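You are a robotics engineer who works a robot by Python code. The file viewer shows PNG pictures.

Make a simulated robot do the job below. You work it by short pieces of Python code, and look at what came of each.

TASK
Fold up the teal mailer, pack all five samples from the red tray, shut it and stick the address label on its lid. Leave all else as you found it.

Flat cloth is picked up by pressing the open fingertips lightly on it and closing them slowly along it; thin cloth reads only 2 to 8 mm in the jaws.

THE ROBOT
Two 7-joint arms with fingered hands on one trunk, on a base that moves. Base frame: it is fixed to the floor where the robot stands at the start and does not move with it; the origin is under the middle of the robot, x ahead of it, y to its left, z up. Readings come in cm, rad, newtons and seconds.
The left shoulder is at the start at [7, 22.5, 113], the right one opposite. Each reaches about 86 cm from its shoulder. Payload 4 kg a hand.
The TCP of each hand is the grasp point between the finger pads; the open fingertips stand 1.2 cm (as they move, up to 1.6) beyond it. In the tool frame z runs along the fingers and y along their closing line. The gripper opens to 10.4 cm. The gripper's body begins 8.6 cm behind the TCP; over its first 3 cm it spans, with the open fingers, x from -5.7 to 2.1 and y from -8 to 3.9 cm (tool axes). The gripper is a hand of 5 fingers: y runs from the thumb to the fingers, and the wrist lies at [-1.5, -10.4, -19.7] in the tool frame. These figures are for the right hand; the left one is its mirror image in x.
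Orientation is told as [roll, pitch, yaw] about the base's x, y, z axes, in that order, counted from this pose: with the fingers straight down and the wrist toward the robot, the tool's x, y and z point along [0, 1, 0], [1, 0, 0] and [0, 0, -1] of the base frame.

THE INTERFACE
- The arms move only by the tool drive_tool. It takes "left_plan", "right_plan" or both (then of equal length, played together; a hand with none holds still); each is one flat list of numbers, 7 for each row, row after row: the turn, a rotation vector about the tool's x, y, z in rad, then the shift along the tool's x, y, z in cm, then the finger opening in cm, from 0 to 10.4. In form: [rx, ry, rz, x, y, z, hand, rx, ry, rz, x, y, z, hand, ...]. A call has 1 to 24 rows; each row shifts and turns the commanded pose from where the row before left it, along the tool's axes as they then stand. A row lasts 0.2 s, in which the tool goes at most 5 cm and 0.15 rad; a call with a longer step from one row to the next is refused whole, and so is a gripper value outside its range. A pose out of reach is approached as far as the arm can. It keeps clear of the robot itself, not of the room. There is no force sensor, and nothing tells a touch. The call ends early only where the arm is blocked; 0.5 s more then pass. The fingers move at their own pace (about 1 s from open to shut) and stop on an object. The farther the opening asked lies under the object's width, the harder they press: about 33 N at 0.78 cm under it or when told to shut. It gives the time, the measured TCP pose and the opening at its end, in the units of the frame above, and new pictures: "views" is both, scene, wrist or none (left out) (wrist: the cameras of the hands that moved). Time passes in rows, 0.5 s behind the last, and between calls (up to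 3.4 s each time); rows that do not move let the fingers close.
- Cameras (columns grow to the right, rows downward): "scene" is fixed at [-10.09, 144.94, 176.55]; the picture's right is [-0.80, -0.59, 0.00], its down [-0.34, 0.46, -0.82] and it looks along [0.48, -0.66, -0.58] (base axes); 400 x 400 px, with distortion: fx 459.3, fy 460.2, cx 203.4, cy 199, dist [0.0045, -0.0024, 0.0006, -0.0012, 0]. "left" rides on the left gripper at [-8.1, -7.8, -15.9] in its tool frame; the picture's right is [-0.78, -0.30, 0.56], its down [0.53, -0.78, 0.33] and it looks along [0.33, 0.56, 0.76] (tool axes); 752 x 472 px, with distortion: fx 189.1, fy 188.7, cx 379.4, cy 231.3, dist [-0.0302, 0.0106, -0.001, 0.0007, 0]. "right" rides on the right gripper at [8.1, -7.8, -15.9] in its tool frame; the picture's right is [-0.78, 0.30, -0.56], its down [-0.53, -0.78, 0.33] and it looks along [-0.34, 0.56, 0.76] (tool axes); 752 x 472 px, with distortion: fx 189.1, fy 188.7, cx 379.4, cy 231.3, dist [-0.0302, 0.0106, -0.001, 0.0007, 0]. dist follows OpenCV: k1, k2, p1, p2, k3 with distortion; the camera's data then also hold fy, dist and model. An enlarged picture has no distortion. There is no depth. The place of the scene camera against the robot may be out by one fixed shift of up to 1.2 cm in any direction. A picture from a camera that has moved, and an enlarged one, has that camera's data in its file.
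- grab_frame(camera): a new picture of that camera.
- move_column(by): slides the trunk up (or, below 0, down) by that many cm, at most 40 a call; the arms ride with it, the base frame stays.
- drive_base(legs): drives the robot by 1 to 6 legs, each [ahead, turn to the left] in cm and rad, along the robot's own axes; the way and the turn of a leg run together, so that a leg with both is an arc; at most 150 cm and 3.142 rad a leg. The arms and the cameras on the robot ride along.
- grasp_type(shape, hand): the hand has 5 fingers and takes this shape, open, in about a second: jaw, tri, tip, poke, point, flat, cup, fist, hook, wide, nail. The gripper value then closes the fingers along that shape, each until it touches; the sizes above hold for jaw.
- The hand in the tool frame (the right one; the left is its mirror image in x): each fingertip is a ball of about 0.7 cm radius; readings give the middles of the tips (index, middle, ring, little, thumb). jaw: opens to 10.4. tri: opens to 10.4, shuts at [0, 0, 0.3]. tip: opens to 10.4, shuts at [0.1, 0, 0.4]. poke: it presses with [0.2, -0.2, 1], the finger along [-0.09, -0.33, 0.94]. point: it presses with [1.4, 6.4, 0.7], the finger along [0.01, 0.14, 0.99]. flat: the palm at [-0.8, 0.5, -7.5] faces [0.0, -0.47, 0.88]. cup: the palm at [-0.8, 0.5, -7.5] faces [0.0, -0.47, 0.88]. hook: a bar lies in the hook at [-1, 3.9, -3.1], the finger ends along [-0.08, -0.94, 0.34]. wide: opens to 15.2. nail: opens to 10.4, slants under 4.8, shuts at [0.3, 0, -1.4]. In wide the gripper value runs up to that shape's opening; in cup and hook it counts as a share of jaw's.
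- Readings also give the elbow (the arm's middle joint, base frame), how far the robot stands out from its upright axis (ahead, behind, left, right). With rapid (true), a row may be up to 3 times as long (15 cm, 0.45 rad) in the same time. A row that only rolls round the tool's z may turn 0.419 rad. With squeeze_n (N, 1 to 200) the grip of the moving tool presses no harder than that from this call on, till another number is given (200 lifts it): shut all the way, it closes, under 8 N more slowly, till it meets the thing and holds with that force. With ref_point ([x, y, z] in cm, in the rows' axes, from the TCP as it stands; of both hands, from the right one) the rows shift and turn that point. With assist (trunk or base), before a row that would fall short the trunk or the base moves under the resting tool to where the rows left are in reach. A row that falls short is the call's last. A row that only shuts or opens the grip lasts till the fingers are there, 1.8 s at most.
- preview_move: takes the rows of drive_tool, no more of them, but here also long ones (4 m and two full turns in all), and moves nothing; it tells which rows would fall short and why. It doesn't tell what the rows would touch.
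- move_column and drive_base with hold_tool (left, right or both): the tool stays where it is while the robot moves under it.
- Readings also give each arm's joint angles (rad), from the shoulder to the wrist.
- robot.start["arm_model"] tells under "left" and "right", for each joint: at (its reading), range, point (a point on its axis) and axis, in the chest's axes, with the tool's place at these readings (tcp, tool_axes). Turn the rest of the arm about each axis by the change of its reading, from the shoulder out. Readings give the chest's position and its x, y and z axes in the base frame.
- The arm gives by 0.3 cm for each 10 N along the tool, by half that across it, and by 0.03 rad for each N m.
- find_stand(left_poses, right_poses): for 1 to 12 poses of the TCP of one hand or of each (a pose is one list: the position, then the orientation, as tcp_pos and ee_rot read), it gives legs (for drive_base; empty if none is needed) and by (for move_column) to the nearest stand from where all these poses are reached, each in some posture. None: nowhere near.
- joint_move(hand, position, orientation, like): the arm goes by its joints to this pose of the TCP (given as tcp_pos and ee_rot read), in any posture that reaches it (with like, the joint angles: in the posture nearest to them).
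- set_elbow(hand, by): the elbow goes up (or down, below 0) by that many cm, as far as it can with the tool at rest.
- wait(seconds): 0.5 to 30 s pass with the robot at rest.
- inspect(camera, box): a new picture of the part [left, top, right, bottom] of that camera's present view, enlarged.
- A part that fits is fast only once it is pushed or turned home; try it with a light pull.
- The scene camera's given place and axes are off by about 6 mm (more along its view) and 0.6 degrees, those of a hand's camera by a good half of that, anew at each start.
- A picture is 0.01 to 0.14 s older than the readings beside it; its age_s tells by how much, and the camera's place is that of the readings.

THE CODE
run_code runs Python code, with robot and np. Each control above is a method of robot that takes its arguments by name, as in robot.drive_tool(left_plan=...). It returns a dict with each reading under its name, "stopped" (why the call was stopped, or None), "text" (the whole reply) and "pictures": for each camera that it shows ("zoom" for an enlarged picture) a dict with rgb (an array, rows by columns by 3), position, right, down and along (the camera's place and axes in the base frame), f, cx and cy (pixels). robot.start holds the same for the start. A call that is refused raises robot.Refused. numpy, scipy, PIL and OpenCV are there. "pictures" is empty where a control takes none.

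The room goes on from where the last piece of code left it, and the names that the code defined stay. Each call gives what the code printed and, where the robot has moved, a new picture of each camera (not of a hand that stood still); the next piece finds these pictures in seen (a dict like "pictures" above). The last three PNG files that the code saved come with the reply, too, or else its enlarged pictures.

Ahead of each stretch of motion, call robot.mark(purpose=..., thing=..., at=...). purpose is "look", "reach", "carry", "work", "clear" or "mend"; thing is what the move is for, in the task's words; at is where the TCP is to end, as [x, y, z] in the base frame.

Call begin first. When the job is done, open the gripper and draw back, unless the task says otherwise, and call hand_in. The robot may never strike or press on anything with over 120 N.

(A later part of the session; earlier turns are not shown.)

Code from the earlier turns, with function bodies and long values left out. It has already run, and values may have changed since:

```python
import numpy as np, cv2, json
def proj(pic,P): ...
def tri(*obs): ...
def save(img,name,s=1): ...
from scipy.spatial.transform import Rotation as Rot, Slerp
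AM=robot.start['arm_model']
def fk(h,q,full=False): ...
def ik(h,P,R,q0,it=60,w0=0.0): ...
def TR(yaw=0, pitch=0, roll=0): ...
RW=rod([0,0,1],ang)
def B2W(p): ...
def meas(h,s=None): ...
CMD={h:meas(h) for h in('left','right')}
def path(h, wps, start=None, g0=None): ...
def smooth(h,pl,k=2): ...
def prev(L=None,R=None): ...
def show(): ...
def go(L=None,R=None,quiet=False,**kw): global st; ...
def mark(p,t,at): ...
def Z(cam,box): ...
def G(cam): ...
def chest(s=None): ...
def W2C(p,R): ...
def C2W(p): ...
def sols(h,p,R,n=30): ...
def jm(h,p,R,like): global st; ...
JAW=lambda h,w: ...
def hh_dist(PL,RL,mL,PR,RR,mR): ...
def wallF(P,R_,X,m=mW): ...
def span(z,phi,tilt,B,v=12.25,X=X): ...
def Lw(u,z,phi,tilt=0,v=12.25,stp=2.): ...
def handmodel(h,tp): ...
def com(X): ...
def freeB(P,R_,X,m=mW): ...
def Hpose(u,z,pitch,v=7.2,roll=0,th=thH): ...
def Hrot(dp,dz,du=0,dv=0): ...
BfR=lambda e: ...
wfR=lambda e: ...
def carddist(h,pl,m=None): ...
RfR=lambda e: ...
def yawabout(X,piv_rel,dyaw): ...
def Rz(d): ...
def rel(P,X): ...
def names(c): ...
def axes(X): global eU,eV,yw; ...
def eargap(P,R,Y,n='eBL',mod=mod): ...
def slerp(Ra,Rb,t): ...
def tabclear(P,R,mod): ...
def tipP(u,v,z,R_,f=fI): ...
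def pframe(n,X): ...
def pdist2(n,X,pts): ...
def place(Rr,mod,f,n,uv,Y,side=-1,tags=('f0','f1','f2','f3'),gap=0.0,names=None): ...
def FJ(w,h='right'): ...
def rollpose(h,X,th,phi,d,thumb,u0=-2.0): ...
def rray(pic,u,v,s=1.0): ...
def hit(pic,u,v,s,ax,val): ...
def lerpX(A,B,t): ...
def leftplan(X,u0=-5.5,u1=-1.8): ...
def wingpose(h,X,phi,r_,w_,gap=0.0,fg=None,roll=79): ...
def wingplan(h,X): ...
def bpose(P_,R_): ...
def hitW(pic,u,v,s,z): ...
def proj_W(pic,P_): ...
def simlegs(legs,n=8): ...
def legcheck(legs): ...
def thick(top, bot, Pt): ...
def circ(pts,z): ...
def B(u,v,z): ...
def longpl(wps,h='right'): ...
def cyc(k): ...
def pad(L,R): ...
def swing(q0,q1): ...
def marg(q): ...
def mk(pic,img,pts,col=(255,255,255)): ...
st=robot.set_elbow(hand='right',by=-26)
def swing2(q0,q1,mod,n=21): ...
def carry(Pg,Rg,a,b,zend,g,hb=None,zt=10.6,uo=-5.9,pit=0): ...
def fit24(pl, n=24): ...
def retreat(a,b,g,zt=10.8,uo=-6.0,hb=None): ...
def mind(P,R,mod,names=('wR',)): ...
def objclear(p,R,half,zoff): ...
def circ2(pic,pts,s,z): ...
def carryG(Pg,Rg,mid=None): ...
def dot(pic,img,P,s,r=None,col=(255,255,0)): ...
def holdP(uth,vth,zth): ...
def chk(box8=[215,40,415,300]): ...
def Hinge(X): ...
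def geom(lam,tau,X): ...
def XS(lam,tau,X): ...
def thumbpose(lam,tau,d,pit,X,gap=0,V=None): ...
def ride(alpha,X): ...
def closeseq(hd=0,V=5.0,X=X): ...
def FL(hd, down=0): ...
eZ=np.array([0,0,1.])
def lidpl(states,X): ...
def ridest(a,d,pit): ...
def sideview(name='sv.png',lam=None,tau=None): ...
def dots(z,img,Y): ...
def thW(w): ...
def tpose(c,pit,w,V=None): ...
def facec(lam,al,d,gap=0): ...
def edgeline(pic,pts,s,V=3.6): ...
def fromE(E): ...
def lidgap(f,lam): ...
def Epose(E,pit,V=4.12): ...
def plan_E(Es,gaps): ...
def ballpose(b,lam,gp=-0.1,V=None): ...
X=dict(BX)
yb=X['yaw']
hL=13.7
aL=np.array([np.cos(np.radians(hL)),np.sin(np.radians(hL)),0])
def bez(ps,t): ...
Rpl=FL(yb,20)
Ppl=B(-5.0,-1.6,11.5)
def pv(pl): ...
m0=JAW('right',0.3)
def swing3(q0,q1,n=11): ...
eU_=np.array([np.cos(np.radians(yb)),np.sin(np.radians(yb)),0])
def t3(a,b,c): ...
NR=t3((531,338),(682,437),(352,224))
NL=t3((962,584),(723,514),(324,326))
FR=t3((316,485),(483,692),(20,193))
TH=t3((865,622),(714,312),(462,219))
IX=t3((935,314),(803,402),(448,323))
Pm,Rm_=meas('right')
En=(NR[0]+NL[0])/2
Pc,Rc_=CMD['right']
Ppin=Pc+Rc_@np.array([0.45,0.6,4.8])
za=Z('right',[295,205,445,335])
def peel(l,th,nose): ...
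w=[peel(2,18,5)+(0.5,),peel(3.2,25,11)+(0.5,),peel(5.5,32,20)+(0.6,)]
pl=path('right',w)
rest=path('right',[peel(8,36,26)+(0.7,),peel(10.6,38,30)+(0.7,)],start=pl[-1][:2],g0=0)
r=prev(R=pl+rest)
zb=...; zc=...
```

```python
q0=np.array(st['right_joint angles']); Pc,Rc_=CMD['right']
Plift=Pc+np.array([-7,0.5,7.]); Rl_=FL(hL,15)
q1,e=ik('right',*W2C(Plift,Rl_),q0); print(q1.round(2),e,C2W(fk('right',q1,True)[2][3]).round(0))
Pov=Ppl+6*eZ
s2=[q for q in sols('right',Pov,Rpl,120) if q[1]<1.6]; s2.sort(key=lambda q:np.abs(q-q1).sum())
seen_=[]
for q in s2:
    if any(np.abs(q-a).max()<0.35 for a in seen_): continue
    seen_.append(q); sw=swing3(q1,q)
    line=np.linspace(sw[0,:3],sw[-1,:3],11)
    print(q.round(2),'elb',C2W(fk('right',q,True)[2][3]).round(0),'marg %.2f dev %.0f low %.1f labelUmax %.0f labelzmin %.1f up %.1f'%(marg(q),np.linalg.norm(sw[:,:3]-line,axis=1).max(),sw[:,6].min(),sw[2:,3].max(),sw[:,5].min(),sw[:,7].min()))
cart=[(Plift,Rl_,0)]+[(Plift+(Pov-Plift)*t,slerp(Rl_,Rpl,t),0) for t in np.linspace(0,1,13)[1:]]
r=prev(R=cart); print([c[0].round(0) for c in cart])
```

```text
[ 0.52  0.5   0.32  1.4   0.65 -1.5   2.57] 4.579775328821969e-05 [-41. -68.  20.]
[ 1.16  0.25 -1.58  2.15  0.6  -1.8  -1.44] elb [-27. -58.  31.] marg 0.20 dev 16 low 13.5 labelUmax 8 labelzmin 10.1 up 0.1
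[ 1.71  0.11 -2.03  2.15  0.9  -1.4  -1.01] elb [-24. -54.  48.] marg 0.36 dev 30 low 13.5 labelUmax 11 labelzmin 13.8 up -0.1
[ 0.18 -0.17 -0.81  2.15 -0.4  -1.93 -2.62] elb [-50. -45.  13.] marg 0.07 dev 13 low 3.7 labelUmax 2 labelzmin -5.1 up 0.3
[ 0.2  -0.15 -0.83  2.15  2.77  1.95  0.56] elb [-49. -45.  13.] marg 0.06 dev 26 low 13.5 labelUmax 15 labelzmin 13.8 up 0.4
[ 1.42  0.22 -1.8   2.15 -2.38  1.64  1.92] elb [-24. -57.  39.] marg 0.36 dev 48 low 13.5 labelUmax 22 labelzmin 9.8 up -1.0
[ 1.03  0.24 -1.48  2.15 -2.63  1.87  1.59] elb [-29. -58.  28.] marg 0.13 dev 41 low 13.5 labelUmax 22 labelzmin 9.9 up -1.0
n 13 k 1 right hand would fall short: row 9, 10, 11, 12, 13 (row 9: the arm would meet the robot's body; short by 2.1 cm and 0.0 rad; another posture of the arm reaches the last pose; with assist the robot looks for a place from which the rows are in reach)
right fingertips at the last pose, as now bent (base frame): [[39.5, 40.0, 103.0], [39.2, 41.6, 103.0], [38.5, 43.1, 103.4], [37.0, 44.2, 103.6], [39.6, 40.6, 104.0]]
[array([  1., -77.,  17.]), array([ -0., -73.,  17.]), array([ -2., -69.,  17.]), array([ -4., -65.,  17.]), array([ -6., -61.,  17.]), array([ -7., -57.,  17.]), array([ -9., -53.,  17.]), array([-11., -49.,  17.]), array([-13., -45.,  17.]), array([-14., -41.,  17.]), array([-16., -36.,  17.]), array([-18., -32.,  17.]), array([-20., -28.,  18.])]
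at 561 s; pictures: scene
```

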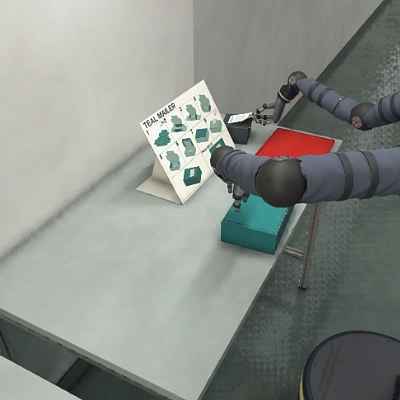

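```python
def swingfull(q0,q1,n=13):
    c_,A=chest(); PLc,RLc=CMD['left']; mLw=JAW('left',3.5)
    for t in np.linspace(0,1,n):
        r=fk('right',q0+(q1-q0)*t,True); p=C2W(r[0]); Rw=RW.T@A.T@r[1]
        lab=np.array([p+Rw@np.array([a,0,b]) for a in (-4,3.6) for b in (0,5,10.8)])
        dl=min(np.linalg.norm(lab[:,None]-(PLc+mLw[0]@RLc.T)[None],axis=2).min(0)-mLw[1])
        print(p.round(0),'label U %.0f z %.1f V %.0f'%(lab[:,0].max(),lab[:,2].min(),lab[:,1].max()),'low %.1f'%((p+m0[0]@Rw.T)[:,2]-m0[1]).min(),'up %.1f'%-Rw[2,1],'dl %.0f'%dl,hh_dist(PLc,RLc,mLw,p,Rw,m0),'elb',C2W(r[2][3]).round(0))
Pov=np.array([-18.5,-35.0,18.0]); Rov=FL(yb+3,15)
qt,e=ik('right',*W2C(Pov,Rov),[1.3,0.3,-1.7,2.15,0.7,-1.7,-1.3]); print(qt.round(2),e)
swingfull(q1,qt)
```

```text
[ 1.34  0.5  -1.78  2.32  0.55 -1.6  -1.38] 4.2964724944791653e-05
[  1. -77.  17.] label U 12 z 14.6 V -71 low 13.5 up 1.0 dl 52 f1-f3 51.5 elb [-41. -68.  20.]
[  4. -70.  21.] label U 15 z 16.7 V -61 low 17.2 up 0.9 dl 44 f1-f3 45.7 elb [-39. -68.  21.]
[  4. -62.  24.] label U 14 z 17.0 V -53 low 20.2 up 0.7 dl 36 f1-f3 40.5 elb [-37. -67.  22.]
[  3. -55.  25.] label U 10 z 16.1 V -47 low 22.3 up 0.4 dl 29 f2-th 34.5 elb [-36. -67.  23.]
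[  1. -49.  26.] label U 5 z 14.9 V -40 low 23.3 up 0.2 dl 23 f2-th 28.6 elb [-34. -67.  25.]
[ -1. -44.  26.] label U 0 z 14.1 V -38 low 23.9 up -0.0 dl 18 f2-th 23.9 elb [-33. -66.  26.]
[ -4. -41.  25.] label U -2 z 14.1 V -37 low 23.6 up -0.1 dl 17 f2-f0 20.0 elb [-32. -66.  27.]
[ -6. -39.  24.] label U -2 z 12.6 V -36 low 22.6 up -0.0 dl 15 f2-f0 16.2 elb [-31. -66.  29.]
[ -9. -37.  23.] label U -1 z 12.5 V -36 low 21.5 up 0.2 dl 15 f0-f0 12.3 elb [-30. -66.  30.]
[-11. -36.  22.] label U -1 z 13.4 V -36 low 20.5 up 0.4 dl 15 f1-f1 10.1 elb [-29. -66.  32.]
[-13. -35.  21.] label U -2 z 14.7 V -33 low 18.9 up 0.7 dl 13 f0-f3 8.8 elb [-29. -66.  33.]
[-16. -35.  20.] label U -5 z 15.6 V -31 low 16.5 up 0.9 dl 10 f0-f3 9.5 elb [-28. -66.  35.]
[-19. -35.  18.] label U -8 z 15.2 V -30 low 14.1 up 1.0 dl 8 f0-f3 11.7 elb [-28. -66.  37.]
at 561 s; pictures: none, as the robot has not moved
```

```python
Plift=Pc+np.array([-9.5,0.5,7.]); 
pl=smooth('right',path('right',[(Pc+np.array([-0.8,-0.1,3.0]),FL(hL,18),0,1.2),(Plift,Rl_,0,2.6)]),1)
r=prev(R=pl); assert 'every row' in r['text']
mark('carry','address label',Ppl)
go(R=pl)
q1=np.array(st['right_joint angles']); sw=swing3(q1,qt); print(sw.round(1))
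if sw[:,3].max()<14 and sw[:,5].min()>10.5 and sw[:,6].min()>12:
    jm('right',Pov,Rov,qt)
```

```text
n 7 k 1 every row is in reach
right fingertips at the last pose, as now bent (base frame): [[65.9, -5.5, 103.0], [65.3, -4.0, 103.0], [64.4, -2.7, 103.4], [62.7, -1.7, 103.5], [65.8, -5.0, 104.0]]
left tcp [-11.68 -16.49  13.52] err [ 0.01 -0.06  0.02] [-0. -0. -0.] w 3.45 elbow [-31.  14.  45.] q [ 1.64  0.74 -2.01  1.61 -0.95  0.72  2.14]
right tcp [ -1.2  -77.37  17.46] err [-0.1   0.03  0.08] [-0. -0. -0.] w 0.0 elbow [-43. -68.  19.] q [ 0.43  0.51  0.36  1.51  0.68 -1.52  2.6 ]
[[ -1.2 -77.3  17.5   8.9 -74.8  14.7  13.6   1. ]
 [  1.6 -67.5  21.4   9.9 -61.5  18.   17.5   0.9]
 [  1.9 -58.1  24.    7.2 -50.3  18.6  20.4   0.6]
 [  0.1 -50.1  25.    2.5 -43.1  17.2  22.2   0.3]
 [ -2.7 -44.2  24.9  -2.  -39.9  15.   23.    0. ]
 [ -5.8 -40.2  24.2  -4.9 -39.9  13.4  22.9  -0.1]
 [ -8.6 -37.8  23.2  -5.8 -40.9  13.2  21.8   0. ]
 [-11.  -36.4  22.3  -5.4 -41.2  14.4  20.6   0.3]
 [-13.2 -35.5  21.3  -4.9 -39.8  16.   19.3   0.6]
 [-15.6 -34.9  20.   -5.5 -36.8  16.7  17.    0.9]
 [-18.4 -34.9  18.1  -8.1 -33.6  15.3  14.2   1. ]]
Traceback (most recent call last):
  File "code295", line 9, in <module>
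    jm('right',Pov,Rov,qt)
    ~~^^^^^^^^^^^^^^^^^^^^
  File "code32", line 4, in jm
    st=robot.joint_move(hand=h,position=[float(v) for v in W2B(p)],orientation=[float(v) for v in R2rpy(RW@R)],like=[float(v) for v in like])
Refused: it found no way there; nothing moved
at 563 s; pictures: scene, right
```

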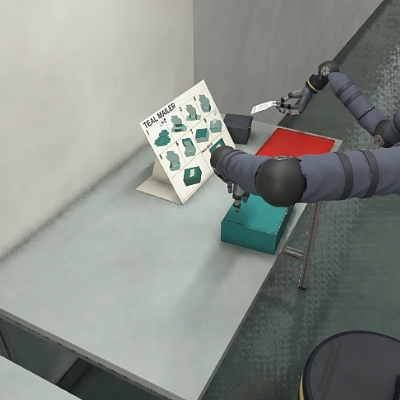

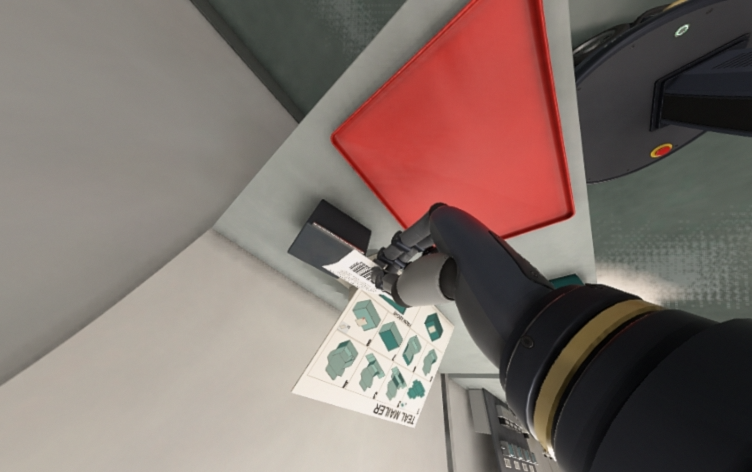

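```python
qn=np.array(st['right_joint angles']); ch=B2W(st['chest position'])
def arc(a,t):
    return np.array([a,0,0]) if abs(t)<1e-6 else np.array([a*np.sin(t)/t,a*(1-np.cos(t))/t,0])
def toNow(p,R,d,t,dz=0):
    Rt=Rz(np.degrees(t)); return ch+Rt.T@(p-ch-d-np.array([0,0,dz])),Rt.T@R
def famsols(p,R,seeds):
    P_,Rc=W2C(p,R); out=[]
    for s_ in seeds:
        q,e=ik('right',P_,Rc,s_)
        if e<.05: out.append(q)
    return out
seeds=[qn,[0.1,0.6,0.0,2.0,0.5,-1.5,2.7],[0.0,0.9,-0.3,2.0,1.0,-1.3,2.7],[0.5,1.0,-0.9,2.0,1.6,-1.0,2.7],[-0.2,0.3,0.2,2.0,0.2,-1.6,2.7],[0.2,0.2,0.5,1.8,0.3,-1.5,2.6]]
import time as _t; t0=_t.time(); res=[]
for a in (-20,-10,0):
  for t in (0.3,0.5,0.7,0.9):
    for dz in (-10,0):
        d=arc(a,t); p,R=toNow(Ppl,FL(yb,18),d,t,dz)
        ss=[q for q in famsols(p,R,seeds) if q[5]<0 and q[6]>1.2]
        lsh=ch+d+np.array([0,0,dz])+Rz(np.degrees(t))@np.array([7,22.5,0])
        dl=np.linalg.norm(B(3,-1.6,9)+TR(yb-70)@np.array([1.5,-10.4,-19.7])-lsh)
        if ss:
            q=max(ss,key=marg); print(a,t,dz,q.round(2),'marg %.2f'%marg(q),'elb',(C2W(fk('right',q,True)[2][3])-ch).round(0),'left %.0f'%dl)
print(_t.time()-t0)
```

```text
10.14684534072876
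at 563 s; pictures: none, as the robot has not moved
```

```python
def camclear(q):
    r=fk('right',q,True); p,Rw=r[0],r[1]; el=np.array(r[2][3]); wr=p+Rw@np.array([-1.5,-10.4,-19.7])
    cam=p+Rw@np.array([8.6,-8.7,-17.1]); d=el-wr; t=np.clip((cam-wr)@d/(d@d),0,1)
    return np.linalg.norm(cam-wr-t*d)
print('qt',camclear(qt),'now',camclear(qn),'start',camclear(np.array(AM['right']['at'])))
def listing(p,R,n=60):
    ss=[q for q in sols('right',p,R,n) if q[1]<1.7 and q[5]<0]; ss.sort(key=lambda q:C2W(fk('right',q,True)[2][3])[2]); o=[]
    for q in ss:
        if any(np.abs(q-a).max()<0.3 for a in o): continue
        o.append(q); print('   ',q.round(2),'elb',(C2W(fk('right',q,True)[2][3])-ch).round(0),'marg %.2f cam %.1f'%(marg(q),camclear(q)))
for a,t,dz in ((0,0,0),(-10,0,0),(-10,0.5,0),(0,0,-12)):
    print(a,t,dz); listing(*toNow(Ppl,FL(yb,18),arc(a,t),t,dz))
print('row8'); listing(np.array([-11,-49,17.]),FL(8,18))
```

```text
qt 3.6192281705982454 now 10.566939125905858 start 10.566939125905854
0 0 0
    [ 0.04 -0.1  -0.81  2.08 -0.43 -1.68 -2.57] elb [ 10. -18. -33.] marg 0.30 cam 8.9
    [ 0.3   0.1  -1.03  2.08 -0.19 -1.79 -2.23] elb [ 18. -24. -31.] marg 0.22 cam 6.5
    [-0.2  -0.37 -0.63  2.08 -0.64 -1.49 -2.89] elb [  3. -10. -30.] marg 0.03 cam 10.3
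    [ 0.62  0.24 -1.31  2.08  0.09 -1.81 -1.86] elb [ 27. -28. -26.] marg 0.20 cam 3.4
    [ 1.06  0.26 -1.7   2.08  0.41 -1.7  -1.42] elb [ 35. -29. -16.] marg 0.31 cam 2.6
    [ 1.53  0.1  -2.12  2.08  0.68 -1.43 -0.98] elb [ 40. -24.  -3.] marg 0.44 cam 7.0
-10 0 0
    [ 0.22 -0.21 -0.6   1.81 -0.35 -1.57 -2.7 ] elb [ 16. -14. -31.] marg 0.19 cam 9.7
    [ 0.42  0.02 -0.84  1.81 -0.09 -1.64 -2.38] elb [ 22. -22. -30.] marg 0.37 cam 8.0
    [ 0.75  0.22 -1.21  1.81  0.23 -1.61 -1.97] elb [ 30. -28. -23.] marg 0.40 cam 5.4
    [ 1.23  0.27 -1.73  1.81  0.57 -1.42 -1.52] elb [ 38. -29. -11.] marg 0.59 cam 5.1
    [ 1.63  0.11 -2.17  1.81  0.79 -1.13 -1.16] elb [ 40. -24.   1.] marg 0.39 cam 7.9
    [ 1.93 -0.19 -2.53  1.81  0.92 -0.78 -0.79] elb [ 38. -15.  10.] marg 0.03 cam 10.1
-10 0.5 0
    [ 0.14  0.3  -0.47  2.17 -0.16 -1.78 -2.26] elb [ 13. -31. -31.] marg 0.23 cam 6.8
    [-0.04 -0.35 -0.06  2.17 -0.56 -1.51 -2.93] elb [  8. -11. -31.] marg 0.05 cam 10.4
    [ 0.33  0.55 -0.74  2.17  0.06 -1.79 -1.93] elb [ 18. -39. -27.] marg 0.22 cam 4.1
    [ 0.63  0.74 -1.11  2.17  0.27 -1.74 -1.6 ] elb [ 23. -43. -20.] marg 0.27 cam 2.2
    [ 1.27  0.79 -1.84  2.17  0.54 -1.54 -1.15] elb [ 31. -44.  -8.] marg 0.34 cam 5.3
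    [ 1.79  0.51 -2.46  2.17  0.7  -1.23 -0.73] elb [ 36. -37.   5.] marg 0.11 cam 9.0
0 0 -12
    [ 1.18  0.21 -1.43  2.21  0.65 -1.95 -1.49] elb [ 37. -27. -12.] marg 0.05 cam 0.4
    [ 1.48  0.22 -1.67  2.21  0.85 -1.74 -1.25] elb [ 40. -28.  -3.] marg 0.27 cam 3.1
    [ 2.    0.06 -2.06  2.21  1.09 -1.26 -0.93] elb [ 38. -23.  13.] marg 0.30 cam 7.9
row8
    [ 0.16 -0.13  0.01  2.22 -0.04 -1.77  2.96] elb [ 14. -18. -32.] marg 0.04 cam 10.6
    [ 0.19  0.2  -0.19  2.22  0.18 -1.75 -2.96] elb [ 15. -29. -31.] marg 0.04 cam 10.4
    [ 0.28  0.49 -0.39  2.22  0.36 -1.66 -2.65] elb [ 17. -37. -28.] marg 0.29 cam 9.6
    [ 0.54  0.81 -0.76  2.22  0.53 -1.49 -2.3 ] elb [ 21. -45. -20.] marg 0.29 cam 8.2
    [ 0.88  0.96 -1.19  2.22  0.62 -1.33 -2.06] elb [ 24. -48. -12.] marg 0.29 cam 7.6
    [ 1.3   0.99 -1.67  2.22  0.66 -1.19 -1.85] elb [ 26. -49.  -6.] marg 0.29 cam 7.6
    [ 1.84  0.84 -2.31  2.22  0.66 -0.95 -1.51] elb [ 30. -46.   5.] marg 0.26 cam 8.7
at 563 s; pictures: none, as the robot has not moved
```

```python
def swingfull(q0,q1,n=13):
    c_,A=chest(); PLc,RLc=CMD['left']; mLw=JAW('left',3.5); P_=[]
    for t in np.linspace(0,1,n):
        q=q0+(q1-q0)*t; r=fk('right',q,True); p=C2W(r[0]); Rw=RW.T@A.T@r[1]; P_.append(p)
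        lab=np.array([p+Rw@np.array([a,0,b]) for a in (-4,3.6) for b in (0,5,10.8)])
        dl=min(np.linalg.norm(lab[:,None]-(PLc+mLw[0]@RLc.T)[None],axis=2).min(0)-mLw[1])
        print(p.round(0),'label U %.0f z %.1f V %.0f'%(lab[:,0].max(),lab[:,2].min(),lab[:,1].max()),'low %.1f'%((p+m0[0]@Rw.T)[:,2]-m0[1]).min(),'up %.1f'%-Rw[2,1],'dl %.0f'%dl,'cam %.1f'%camclear(q),'elb',C2W(r[2][3]).round(0))
Pa_=np.array([-5,-70,23.]); Ra_=FL(12,-12)
qa,e=ik('right',*W2C(Pa_,Ra_),qn); print(qa.round(2),e)
Pb_=np.array([-10,-45,24.]); Rb_=FL(12,-12)
listing(Pb_,Rb_)
qb,e=ik('right',*W2C(Pb_,Rb_),[0.25,0.4,-0.5,2.1,0.2,-1.2,-2.5]); print(qb.round(2),e)
swingfull(qa,qb)
```

```text
[ 0.16  0.24  0.53  1.92  0.8  -1.23  2.56] 0.00010451761100726518
    [-0.04 -0.13 -0.08  2.32  0.07 -1.17  2.94] elb [  8. -18. -33.] marg 0.06 cam 10.6
    [ 0.01  0.21 -0.25  2.32  0.04 -1.15 -2.95] elb [  9. -29. -32.] marg 0.05 cam 10.6
    [ 0.1   0.45 -0.41  2.32  0.02 -1.14 -2.65] elb [ 12. -36. -30.] marg 0.19 cam 10.3
    [ 0.29  0.72 -0.68  2.32 -0.02 -1.14 -2.29] elb [ 16. -43. -24.] marg 0.19 cam 9.3
    [ 0.63  0.91 -1.09  2.32 -0.05 -1.15 -1.94] elb [ 21. -47. -17.] marg 0.19 cam 8.1
    [ 0.91  0.97 -1.4   2.32 -0.06 -1.16 -1.74] elb [ 24. -48. -12.] marg 0.19 cam 7.5
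    [ 1.23  0.97 -1.75  2.32 -0.07 -1.17 -1.54] elb [ 26. -48.  -7.] marg 0.19 cam 7.3
    [ 1.71  0.81 -2.31  2.32 -0.09 -1.2  -1.15] elb [ 31. -45.   2.] marg 0.19 cam 7.8
[ 0.15  0.54 -0.49  2.32  0.01 -1.14 -2.54] 0.00011359544488035895
[ -5. -70.  23.] label U 6 z 23.0 V -64 low 17.8 up 1.0 dl 44 cam 10.6 elb [-50. -61.  13.]
[ -5. -66.  24.] label U 6 z 21.7 V -58 low 17.8 up 0.9 dl 38 cam 10.6 elb [-50. -61.  13.]
[ -5. -62.  23.] label U 5 z 18.7 V -53 low 17.6 up 0.6 dl 33 cam 10.6 elb [-50. -62.  13.]
[ -6. -59.  22.] label U 2 z 14.0 V -51 low 17.8 up 0.3 dl 31 cam 10.6 elb [-50. -62.  14.]
[ -6. -57.  20.] label U -1 z 10.1 V -48 low 17.4 up -0.1 dl 28 cam 10.6 elb [-50. -63.  14.]
[ -7. -56.  19.] label U -3 z 8.1 V -49 low 17.3 up -0.3 dl 28 cam 10.6 elb [-50. -64.  14.]
[ -8. -55.  18.] label U -3 z 8.0 V -52 low 16.6 up -0.4 dl 30 cam 10.6 elb [-50. -64.  14.]
[ -8. -55.  18.] label U -1 z 7.3 V -52 low 16.6 up -0.3 dl 30 cam 10.2 elb [-50. -65.  15.]
[ -8. -55.  19.] label U 1 z 9.2 V -53 low 17.2 up -0.0 dl 31 cam 9.0 elb [-50. -66.  15.]
[ -8. -54.  20.] label U 2 z 13.2 V -53 low 18.3 up 0.3 dl 32 cam 7.7 elb [-50. -66.  15.]
[ -8. -52.  22.] label U 3 z 18.2 V -49 low 18.5 up 0.7 dl 28 cam 7.5 elb [-50. -67.  15.]
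[ -9. -49.  23.] label U 2 z 21.6 V -45 low 18.4 up 0.9 dl 24 cam 8.7 elb [-50. -67.  16.]
[-10. -45.  24.] label U 1 z 24.0 V -39 low 18.8 up 1.0 dl 20 cam 10.0 elb [-50. -68.  16.]
at 563 s; pictures: none, as the robot has not moved
```

```python
Pa_=np.array([-4,-70,24.5]); Ra_=FL(12,-20); Pb_=np.array([-8,-45,27.]); Rb_=FL(12,-22)
pl=smooth('right',path('right',[(Pa_,Ra_,0,2.5)]),1)
r=prev(R=pl); assert 'every row' in r['text']
qb,e=ik('right',*W2C(Pb_,Rb_),qb); print(qb.round(2),e)
mark('carry','address label',Ppl)
go(R=pl)
qa=np.array(st['right_joint angles']); swingfull(qa,qb); sw=swing3(qa,qb)
if sw[:,3].max()<11 and sw[:,5].min()>7 and sw[:,6].min()>12:
    jm('right',Pb_,Rb_,qb)
```

```text
n 5 k 1 every row is in reach
right fingertips at the last pose, as now bent (base frame): [[62.0, 1.4, 110.3], [61.4, 2.9, 110.3], [60.4, 4.2, 110.5], [58.9, 5.2, 109.9], [61.3, 1.7, 111.2]]
[ 0.15  0.51 -0.47  2.27 -0.1  -0.96 -2.51] 1.118960686350547e-05
left tcp [-11.71 -16.45  13.55] err [-0.03 -0.02  0.05] [-0. -0. -0.] w 3.45 elbow [-31.  14.  45.] q [ 1.64  0.74 -2.01  1.61 -0.95  0.72  2.14]
right tcp [ -4.02 -70.06  24.64] err [-0.02 -0.06  0.14] [-0.  0. -0.] w 0.0 elbow [-49. -59.  13.] q [ 0.18  0.2   0.56  1.89  0.88 -1.12  2.46]
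[ -4. -70.  25.] label U 7 z 24.8 V -64 low 18.7 up 0.9 dl 45 cam 10.6 elb [-49. -59.  13.]
[ -3. -66.  25.] label U 7 z 23.4 V -58 low 18.9 up 0.8 dl 39 cam 10.6 elb [-49. -60.  13.]
[ -3. -63.  25.] label U 6 z 21.5 V -54 low 18.8 up 0.6 dl 34 cam 10.6 elb [-49. -61.  13.]
[ -4. -60.  24.] label U 4 z 16.5 V -51 low 19.1 up 0.2 dl 32 cam 10.6 elb [-49. -61.  13.]
[ -4. -57.  22.] label U 2 z 12.3 V -49 low 18.7 up -0.2 dl 29 cam 10.6 elb [-49. -62.  14.]
[ -5. -56.  20.] label U 1 z 10.2 V -49 low 18.9 up -0.4 dl 29 cam 10.6 elb [-49. -63.  14.]
[ -5. -56.  20.] label U 1 z 10.2 V -52 low 18.1 up -0.5 dl 31 cam 10.6 elb [-50. -63.  14.]
[ -5. -56.  20.] label U 2 z 9.6 V -53 low 18.2 up -0.4 dl 31 cam 10.4 elb [-50. -64.  14.]
[ -5. -55.  21.] label U 4 z 11.9 V -54 low 19.2 up -0.1 dl 32 cam 9.5 elb [-50. -65.  14.]
[ -5. -54.  22.] label U 5 z 16.3 V -54 low 18.0 up 0.2 dl 33 cam 8.7 elb [-50. -65.  15.]
[ -6. -52.  24.] label U 5 z 21.2 V -50 low 19.1 up 0.6 dl 30 cam 8.7 elb [-50. -66.  15.]
[ -7. -49.  26.] label U 4 z 24.2 V -45 low 20.1 up 0.8 dl 26 cam 9.4 elb [-50. -67.  15.]
[ -8. -45.  27.] label U 3 z 27.0 V -39 low 20.6 up 0.9 dl 22 cam 10.2 elb [-50. -67.  16.]
Traceback (most recent call last):
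  File "code299", line 10, in <module>
    jm('right',Pb_,Rb_,qb)
    ~~^^^^^^^^^^^^^^^^^^^^
  File "code32", line 4, in jm
    st=robot.joint_move(hand=h,position=[float(v) for v in W2B(p)],orientation=[float(v) for v in R2rpy(RW@R)],like=[float(v) for v in like])
Refused: it found no way there; nothing moved
at 564 s; pictures: scene, right
```

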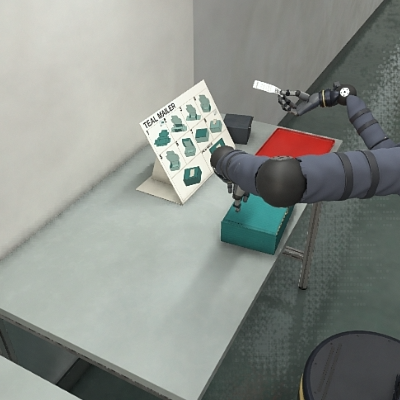

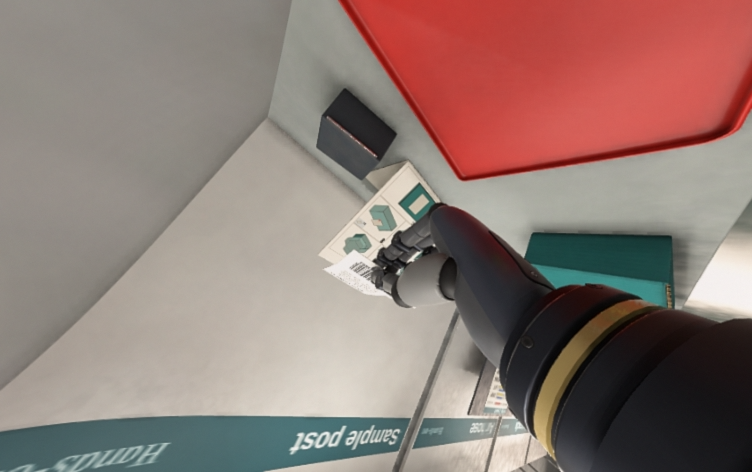

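```python
qa=np.array(st['right_joint angles'])
def fkW(q):
    c_,A=chest(); r=fk('right',q,True); return C2W(r[0]),RW.T@A.T@r[1]
def rollpl(qa,qb,n):
    Pc,Rc_=CMD['right']; p0,R0_=fkW(qa); dp=Pc-p0; dR=Rot.from_matrix(Rc_@R0_.T).as_rotvec(); out=[]
    for t in np.linspace(0,1,n+1)[1:]:
        p,R=fkW(qa+(qb-qa)*t); out.append((p+dp*(1-t),Rot.from_rotvec(dR*(1-t)).as_matrix()@R,0))
    return out
Rpl=FL(yb,18)
tail=[(np.array([-12,-38,23.]),FL(9,-5),0),(np.array([-16.5,-32,19.]),FL(6,10),0),(Ppl+4*eZ,Rpl,0),(Ppl,Rpl,0),(Ppl-6*eU_,Rpl,3)]
print(pv(rollpl(qa,qb,18)+tail))
```

```text
every row is in reach
at 564 s; pictures: scene
```

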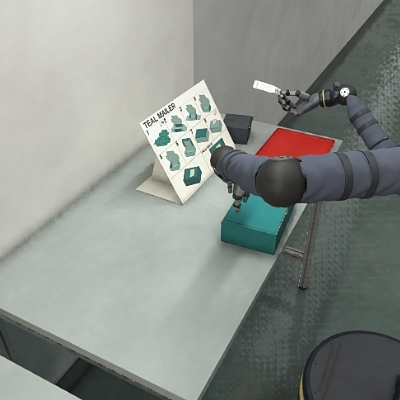

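```python
rp=rollpl(qa,qb,42)
mx=max(np.linalg.norm(Rot.from_matrix(a[1].T@b[1]).as_rotvec()) for a,b in zip([CMD['right']]+rp[:-1],rp)); print(mx)
tl_=path('right',[(np.array([-12,-38,23.]),FL(9,-5),0,4),(np.array([-17,-31.5,18.5]),FL(6,10),0,4)],start=rp[-1][:2],g0=0)
pl=rp+tl_; print(len(pl))
mLw=JAW('left',3.5); PLc,RLc=CMD['left']
for p,R,g_ in tl_:
    lab=np.array([p+R@np.array([a,0,b]) for a in (-4,3.6) for b in (0,5,10.8)])
    print(p,min(np.linalg.norm(lab[:,None]-(PLc+mLw[0]@RLc.T)[None],axis=2).min(0)-mLw[1]).round(1),hh_dist(PLc,RLc,mLw,p,R,m0))
r=prev(R=pl)
if 'every row' in r['text'] and mx<0.149:
    go(R=pl,views='both'); print(st['right_fingertips'])
```

```text
0.15186316266635436
48
[ -9.3  -42.76  25.64] 18.9 f1-f3 17.0
[-10.65 -40.38  24.32] 16.2 f1-f3 14.7
[-12. -38.  23.] 13.1 f1-f3 12.5
[-13.67 -35.83  21.5 ] 10.2 f0-f3 10.8
[-15.33 -33.67  20.  ] 7.5 f0-f3 9.0
[-17.  -31.5  18.5] 5.1 f0-f3 7.9
n 48 k 2 every row is in reach
right fingertips at the last pose, as now bent (base frame): [[42.9, 37.3, 104.0], [42.4, 38.8, 104.1], [41.7, 40.3, 104.4], [40.2, 41.4, 104.4], [42.7, 37.7, 105.1]]
at 564 s; pictures: scene
```

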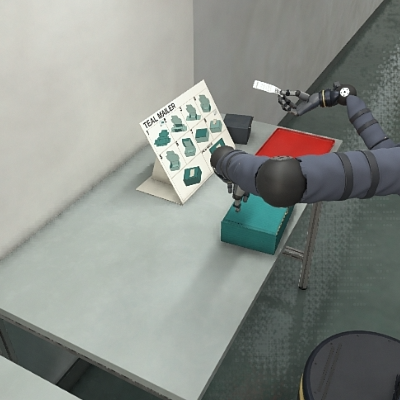

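```python
dense=rollpl(qa,qb,300); ang=np.cumsum([np.linalg.norm(Rot.from_matrix(a[1].T@b[1]).as_rotvec()) for a,b in zip([CMD['right']]+dense[:-1],dense)]); print(ang[-1])
rp=[dense[min(int(np.searchsorted(ang,ang[-1]*(i+1)/42-1e-9)),299)] for i in range(42)]
pl=rp+tl_
mx=max(np.linalg.norm(Rot.from_matrix(a[1].T@b[1]).as_rotvec()) for a,b in zip([CMD['right']]+pl[:-1],pl)); print(mx,len(pl))
r=prev(R=pl)
if 'every row' in r['text'] and mx<0.149:
    go(R=pl,views='both'); print(st['right_fingertips'])
```

```text
6.285984221637994
0.16992434050663083 48
n 48 k 2 every row is in reach
right fingertips at the last pose, as now bent (base frame): [[42.9, 37.3, 104.0], [42.4, 38.8, 104.1], [41.7, 40.3, 104.4], [40.1, 41.4, 104.4], [42.7, 37.7, 105.1]]
at 564 s; pictures: scene
```

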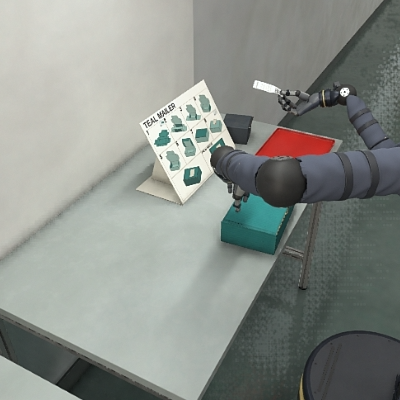

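```python
rp=rollpl(qa,qb,44)
tl_=path('right',[(np.array([-17,-31.5,18.8]),FL(6.5,9),0,4.8)],start=rp[-1][:2],g0=0)
pl=rp+tl_
mx=max(np.linalg.norm(Rot.from_matrix(a[1].T@b[1]).as_rotvec()) for a,b in zip([CMD['right']]+pl[:-1],pl)); print(mx,len(pl))
r=prev(R=pl)
if 'every row' in r['text'] and mx<0.149:
    go(R=pl,views='both'); print(st['right_fingertips'])
```

```text
0.14495989570641019 48
n 48 k 2 every row is in reach
right fingertips at the last pose, as now bent (base frame): [[42.9, 37.3, 104.4], [42.4, 38.8, 104.4], [41.7, 40.2, 104.7], [40.2, 41.4, 104.7], [42.8, 37.7, 105.4]]
left tcp [-11.71 -16.55  13.47] err [-0.02 -0.13 -0.03] [ 0. -0. -0.] w 3.45 elbow [-32.  14.  45.] q [ 1.65  0.74 -2.01  1.62 -0.95  0.72  2.14]
right tcp [-17.05 -31.45  18.75] err [-0.05  0.05 -0.05] [-0. -0. -0.] w 0.0 elbow [-31. -62.  26.] q [ 0.96  0.38 -1.46  2.23  0.24 -1.8  -1.68]
[[0.45, 0.22, 0.42], [-1.16, 0.23, 0.23], [-2.71, 0.02, -0.02], [-4.27, 0.22, -1.15], [-0.11, -0.8, 0.34]]
at 575 s; pictures: scene, right
```

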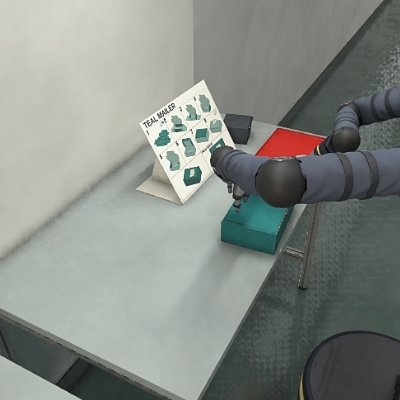

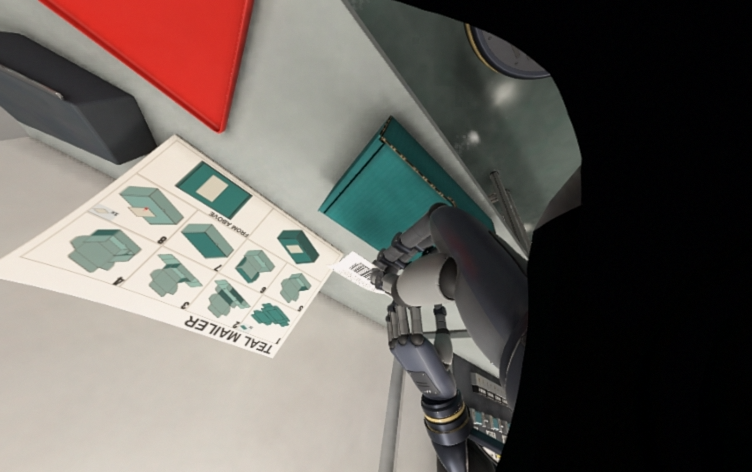

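```python
st=robot.set_elbow(hand='right',by=-13); print(st['stopped']); show(); print(camclear(np.array(st['right_joint angles'])))
gl=G('left'); gr=G('right'); save(gl['rgb'],'gl.png',1.5); save(gr['rgb'],'gr.png',1.5)
print(pv(tail[2:]))
```

```text
None
left tcp [-11.84 -16.32  13.36] err [-0.16  0.11 -0.14] [-0. -0. -0.] w 3.45 elbow [-32.  14.  45.] q [ 1.64  0.74 -2.01  1.61 -0.95  0.72  2.14]
right tcp [-16.98 -31.3   18.75] err [ 0.02  0.2  -0.05] [-0. -0. -0.] w 0.0 elbow [-45. -54.  13.] q [ 0.31  0.12 -0.9   2.23 -0.24 -1.79 -2.41]
7.828962495413128
every row is in reach
at 576 s; pictures: scene, gl.png, gr.png
```

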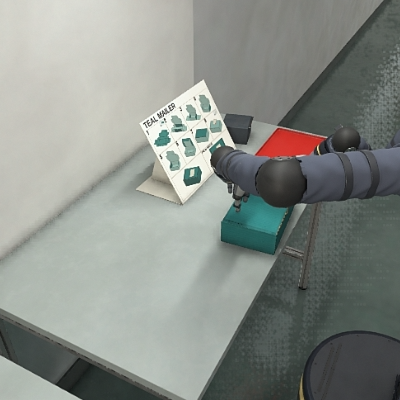

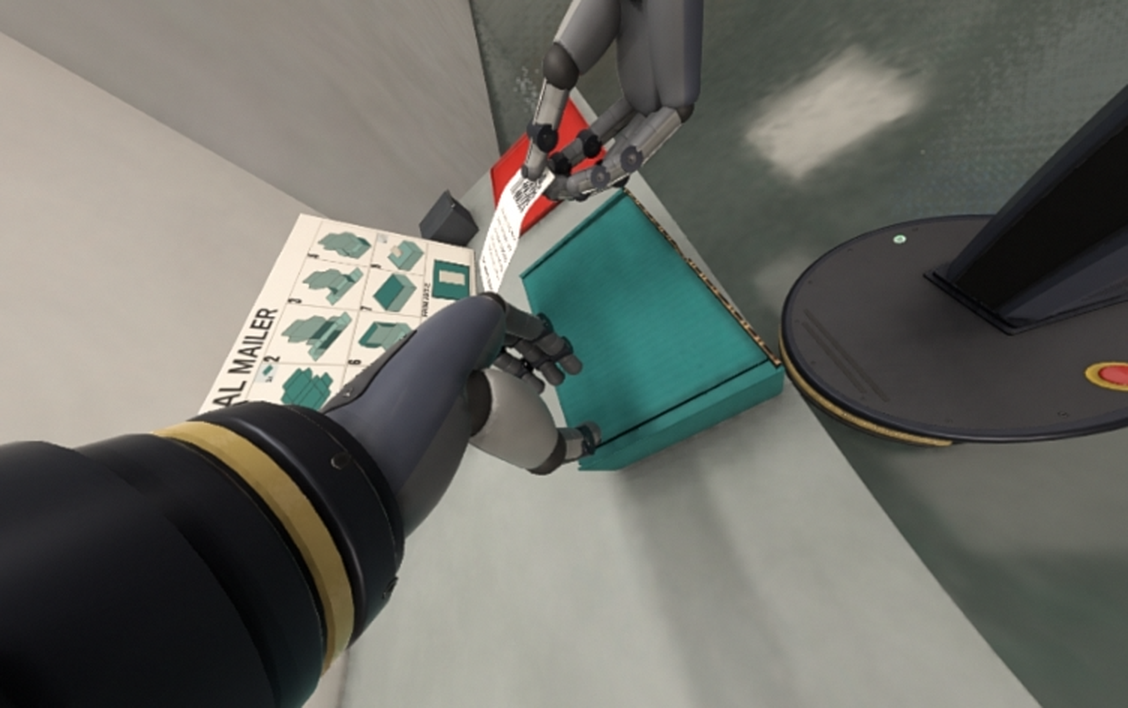

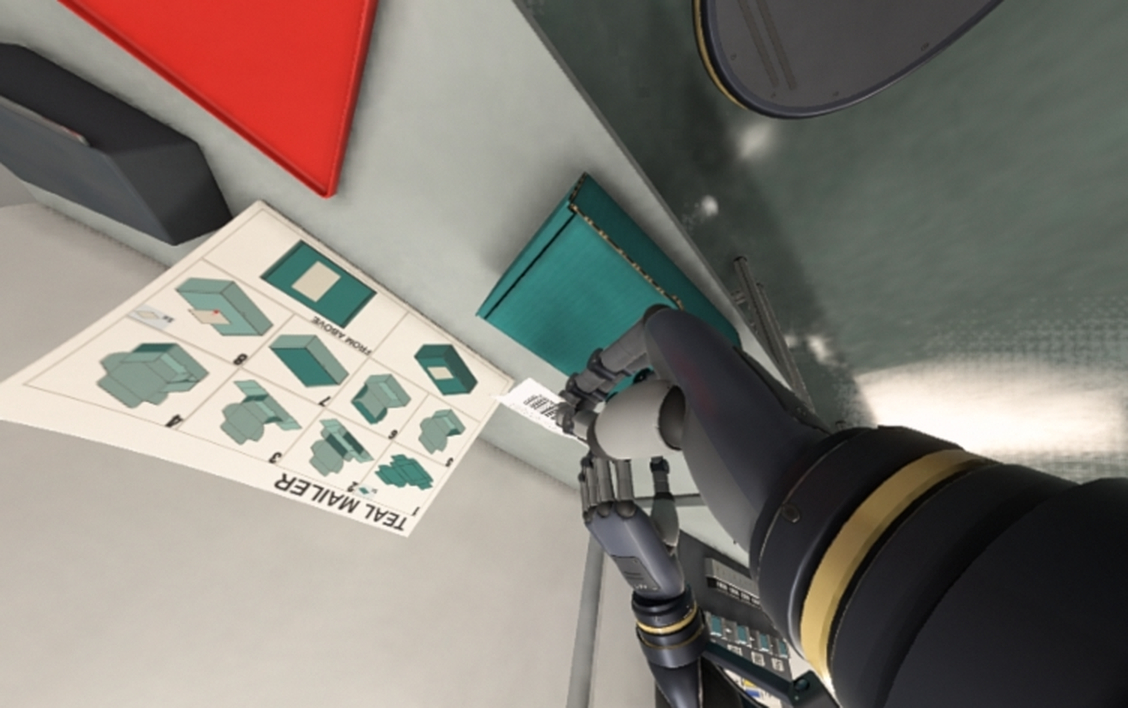

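```python
za=Z('right',[320,235,410,305]); save(za['rgb'],'za.png',2)
zb=Z('left',[295,85,405,215]); save(zb['rgb'],'zb.png',2)
Pm,Rm_=meas('right')
nom=np.array([Pm+Rm_@np.array([a,0,b]) for a,b in ((3.55,-0.7),(-4.05,-0.7),(3.55,10.7),(-4.05,10.7))])
print(proj(za,nom)*2,proj(zb,nom)*2)
```

```text
[[ 653.07  166.44]
 [1422.63  641.91]
 [ 140.47  454.55]
 [ 725.04  761.83]] [[802.35 107.17]
 [939.52 303.04]
 [462.13 609.29]
 [507.84 856.6 ]]
at 576 s; pictures: za.png, zb.png
```

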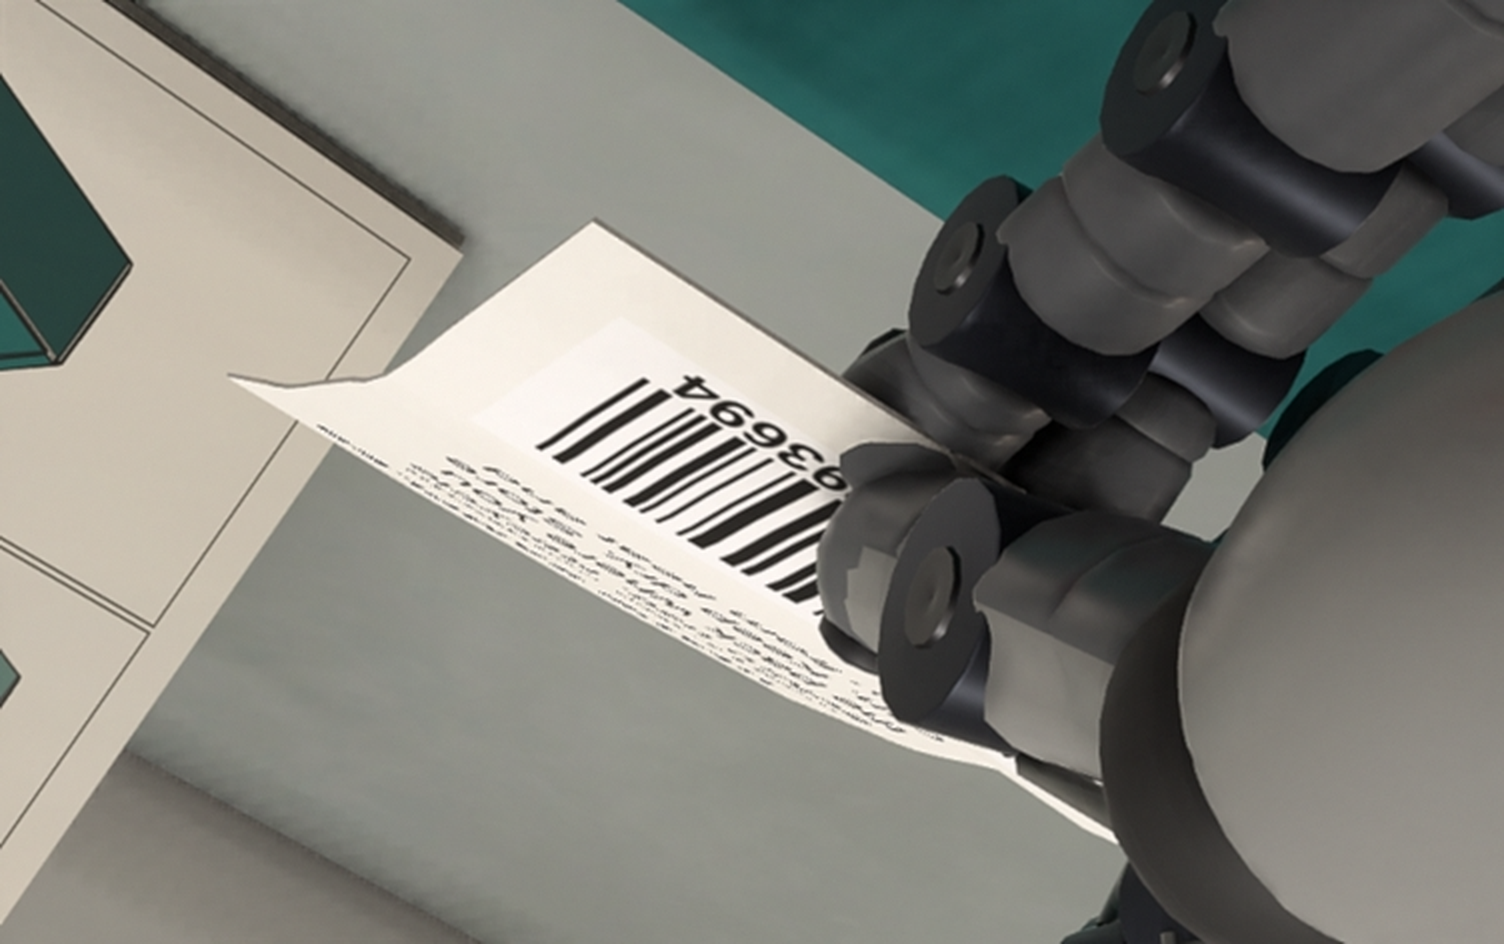

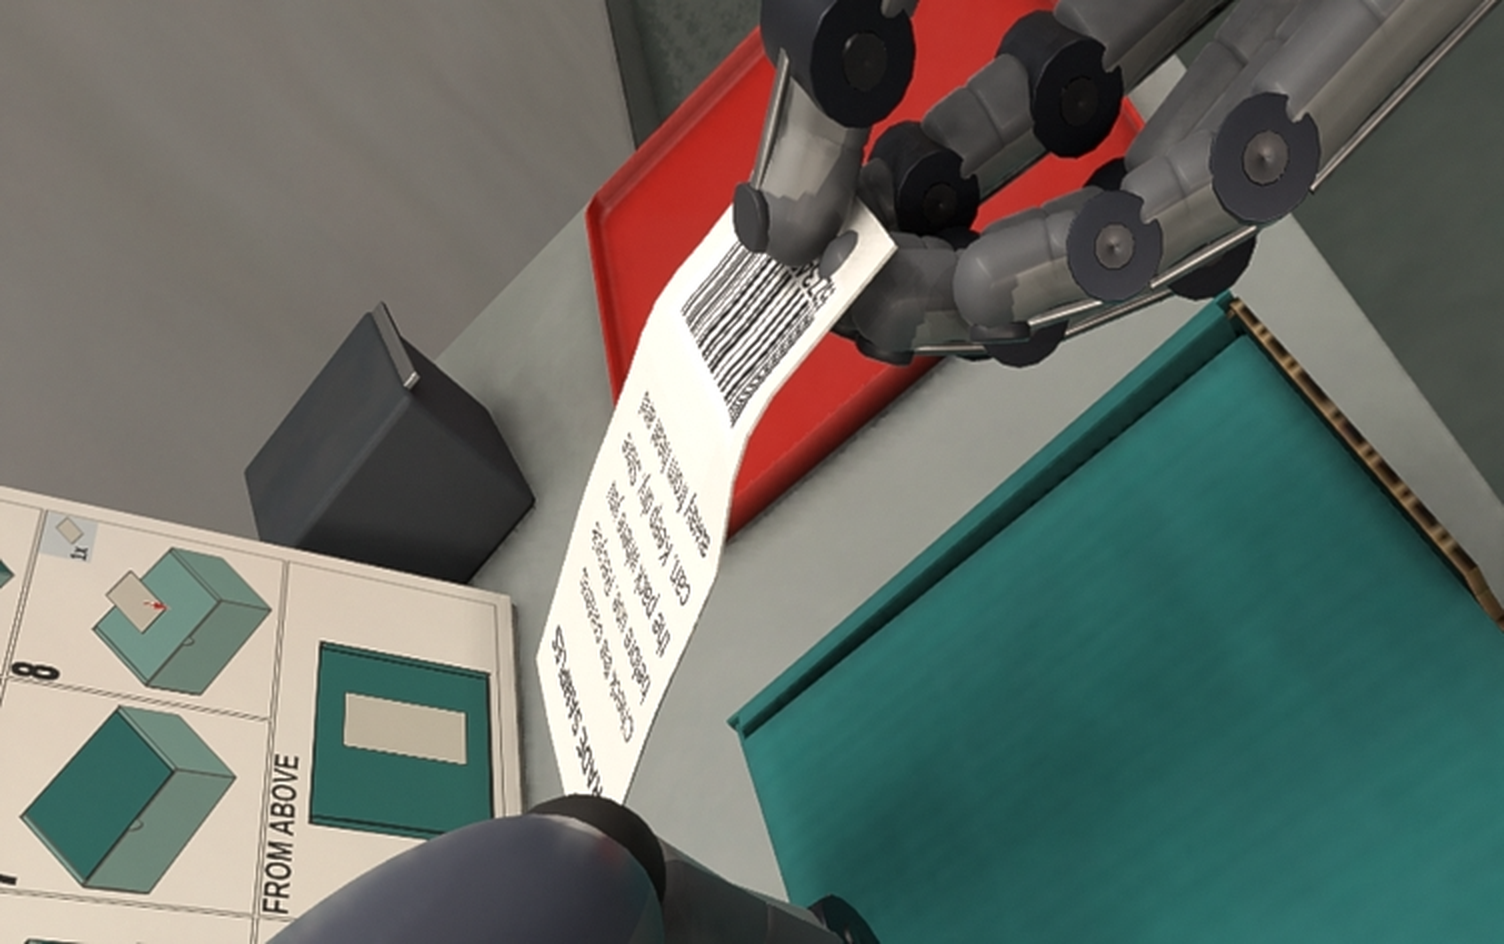

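```python
show()
print(CMD)
r=robot.grab_frame(camera='scene')
a=Z('scene',[190,130,340,280])
b=robot.grab_frame(camera='right'); c=robot.grab_frame(camera='left')
from PIL import Image
Image.fromarray(a['rgb']).save('a.png')
Image.fromarray(b['pictures']['right']['rgb']).save('b.png')
Image.fromarray(c['pictures']['left']['rgb']).save('c.png')
```

```text
<lambda> (h, w)
left tcp [-11.84 -16.32  13.36] err [-0.16  0.11 -0.14] [-0. -0. -0.] w 3.45 elbow [-32.  14.  45.] q [ 1.64  0.74 -2.01  1.61 -0.95  0.72  2.14]
right tcp [-16.98 -31.3   18.75] err [ 0.02  0.2  -0.05] [-0. -0. -0.] w 0.0 elbow [-45. -54.  13.] q [ 0.31  0.12 -0.9   2.23 -0.24 -1.79 -2.41]
{'left': (array([-11.69, -16.43,  13.5 ]), array([[ 1.  ,  0.08,  0.  ],
       [ 0.08, -1.  ,  0.  ],
       [ 0.  , -0.  , -1.  ]])), 'right': (array([-17. , -31.5,  18.8]), array([[ 0.11, -0.16,  0.98],
       [-0.99, -0.02,  0.11],
       [ 0.  , -0.99, -0.16]]))}
at 576 s; pictures: a.png, b.png, c.png
```

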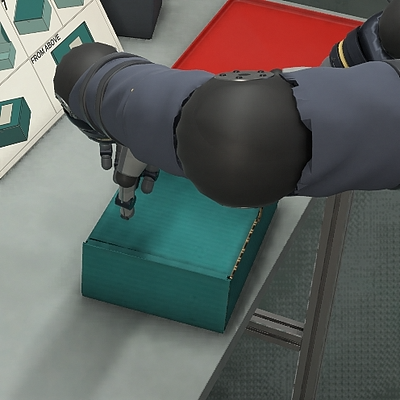

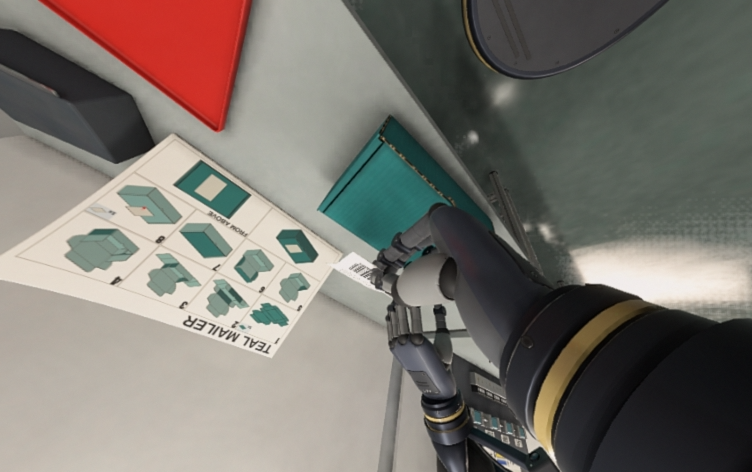

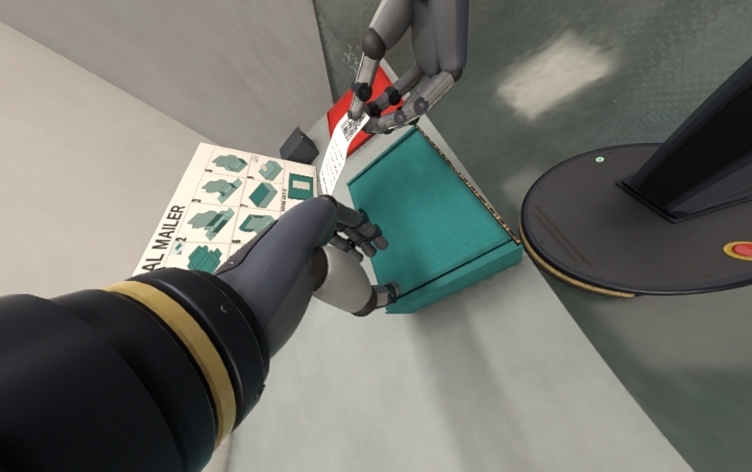

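```python
print(tri((za,595/2,221/2),(zb,896/2,249/2)) if False else '')
fr=tri((za,229/2,376/2),(zb,538/2,660/2))
print(fr)
Pm,Rm=meas('right')[:2]
print(Pm,Rm)
try:
    p=fr[0] if isinstance(fr,tuple) else fr
    print('tool',Rm.T@(p-Pm),'rel',rel(p,X))
except Exception as e: print(e)
za=Z('right',[310,220,430,320]); zb=Z('left',[290,90,420,220])
save(za['rgb'].copy(),'a.png',2); save(zb['rgb'].copy(),'b.png',2)
print(za['rgb'].shape,zb['rgb'].shape)
```

```text
(array([ -6.32, -33.14,  15.68]), [0.23, 0.23])
[-16.98 -31.3   18.75] [[ 0.11 -0.15  0.98]
 [-0.99 -0.02  0.11]
 [ 0.   -0.99 -0.16]]
tool [ 3.02  1.43 10.74] rel [ 8.02 -7.59 15.68]
(472, 752, 3) (472, 752, 3)
at 576 s; pictures: a.png, b.png
```

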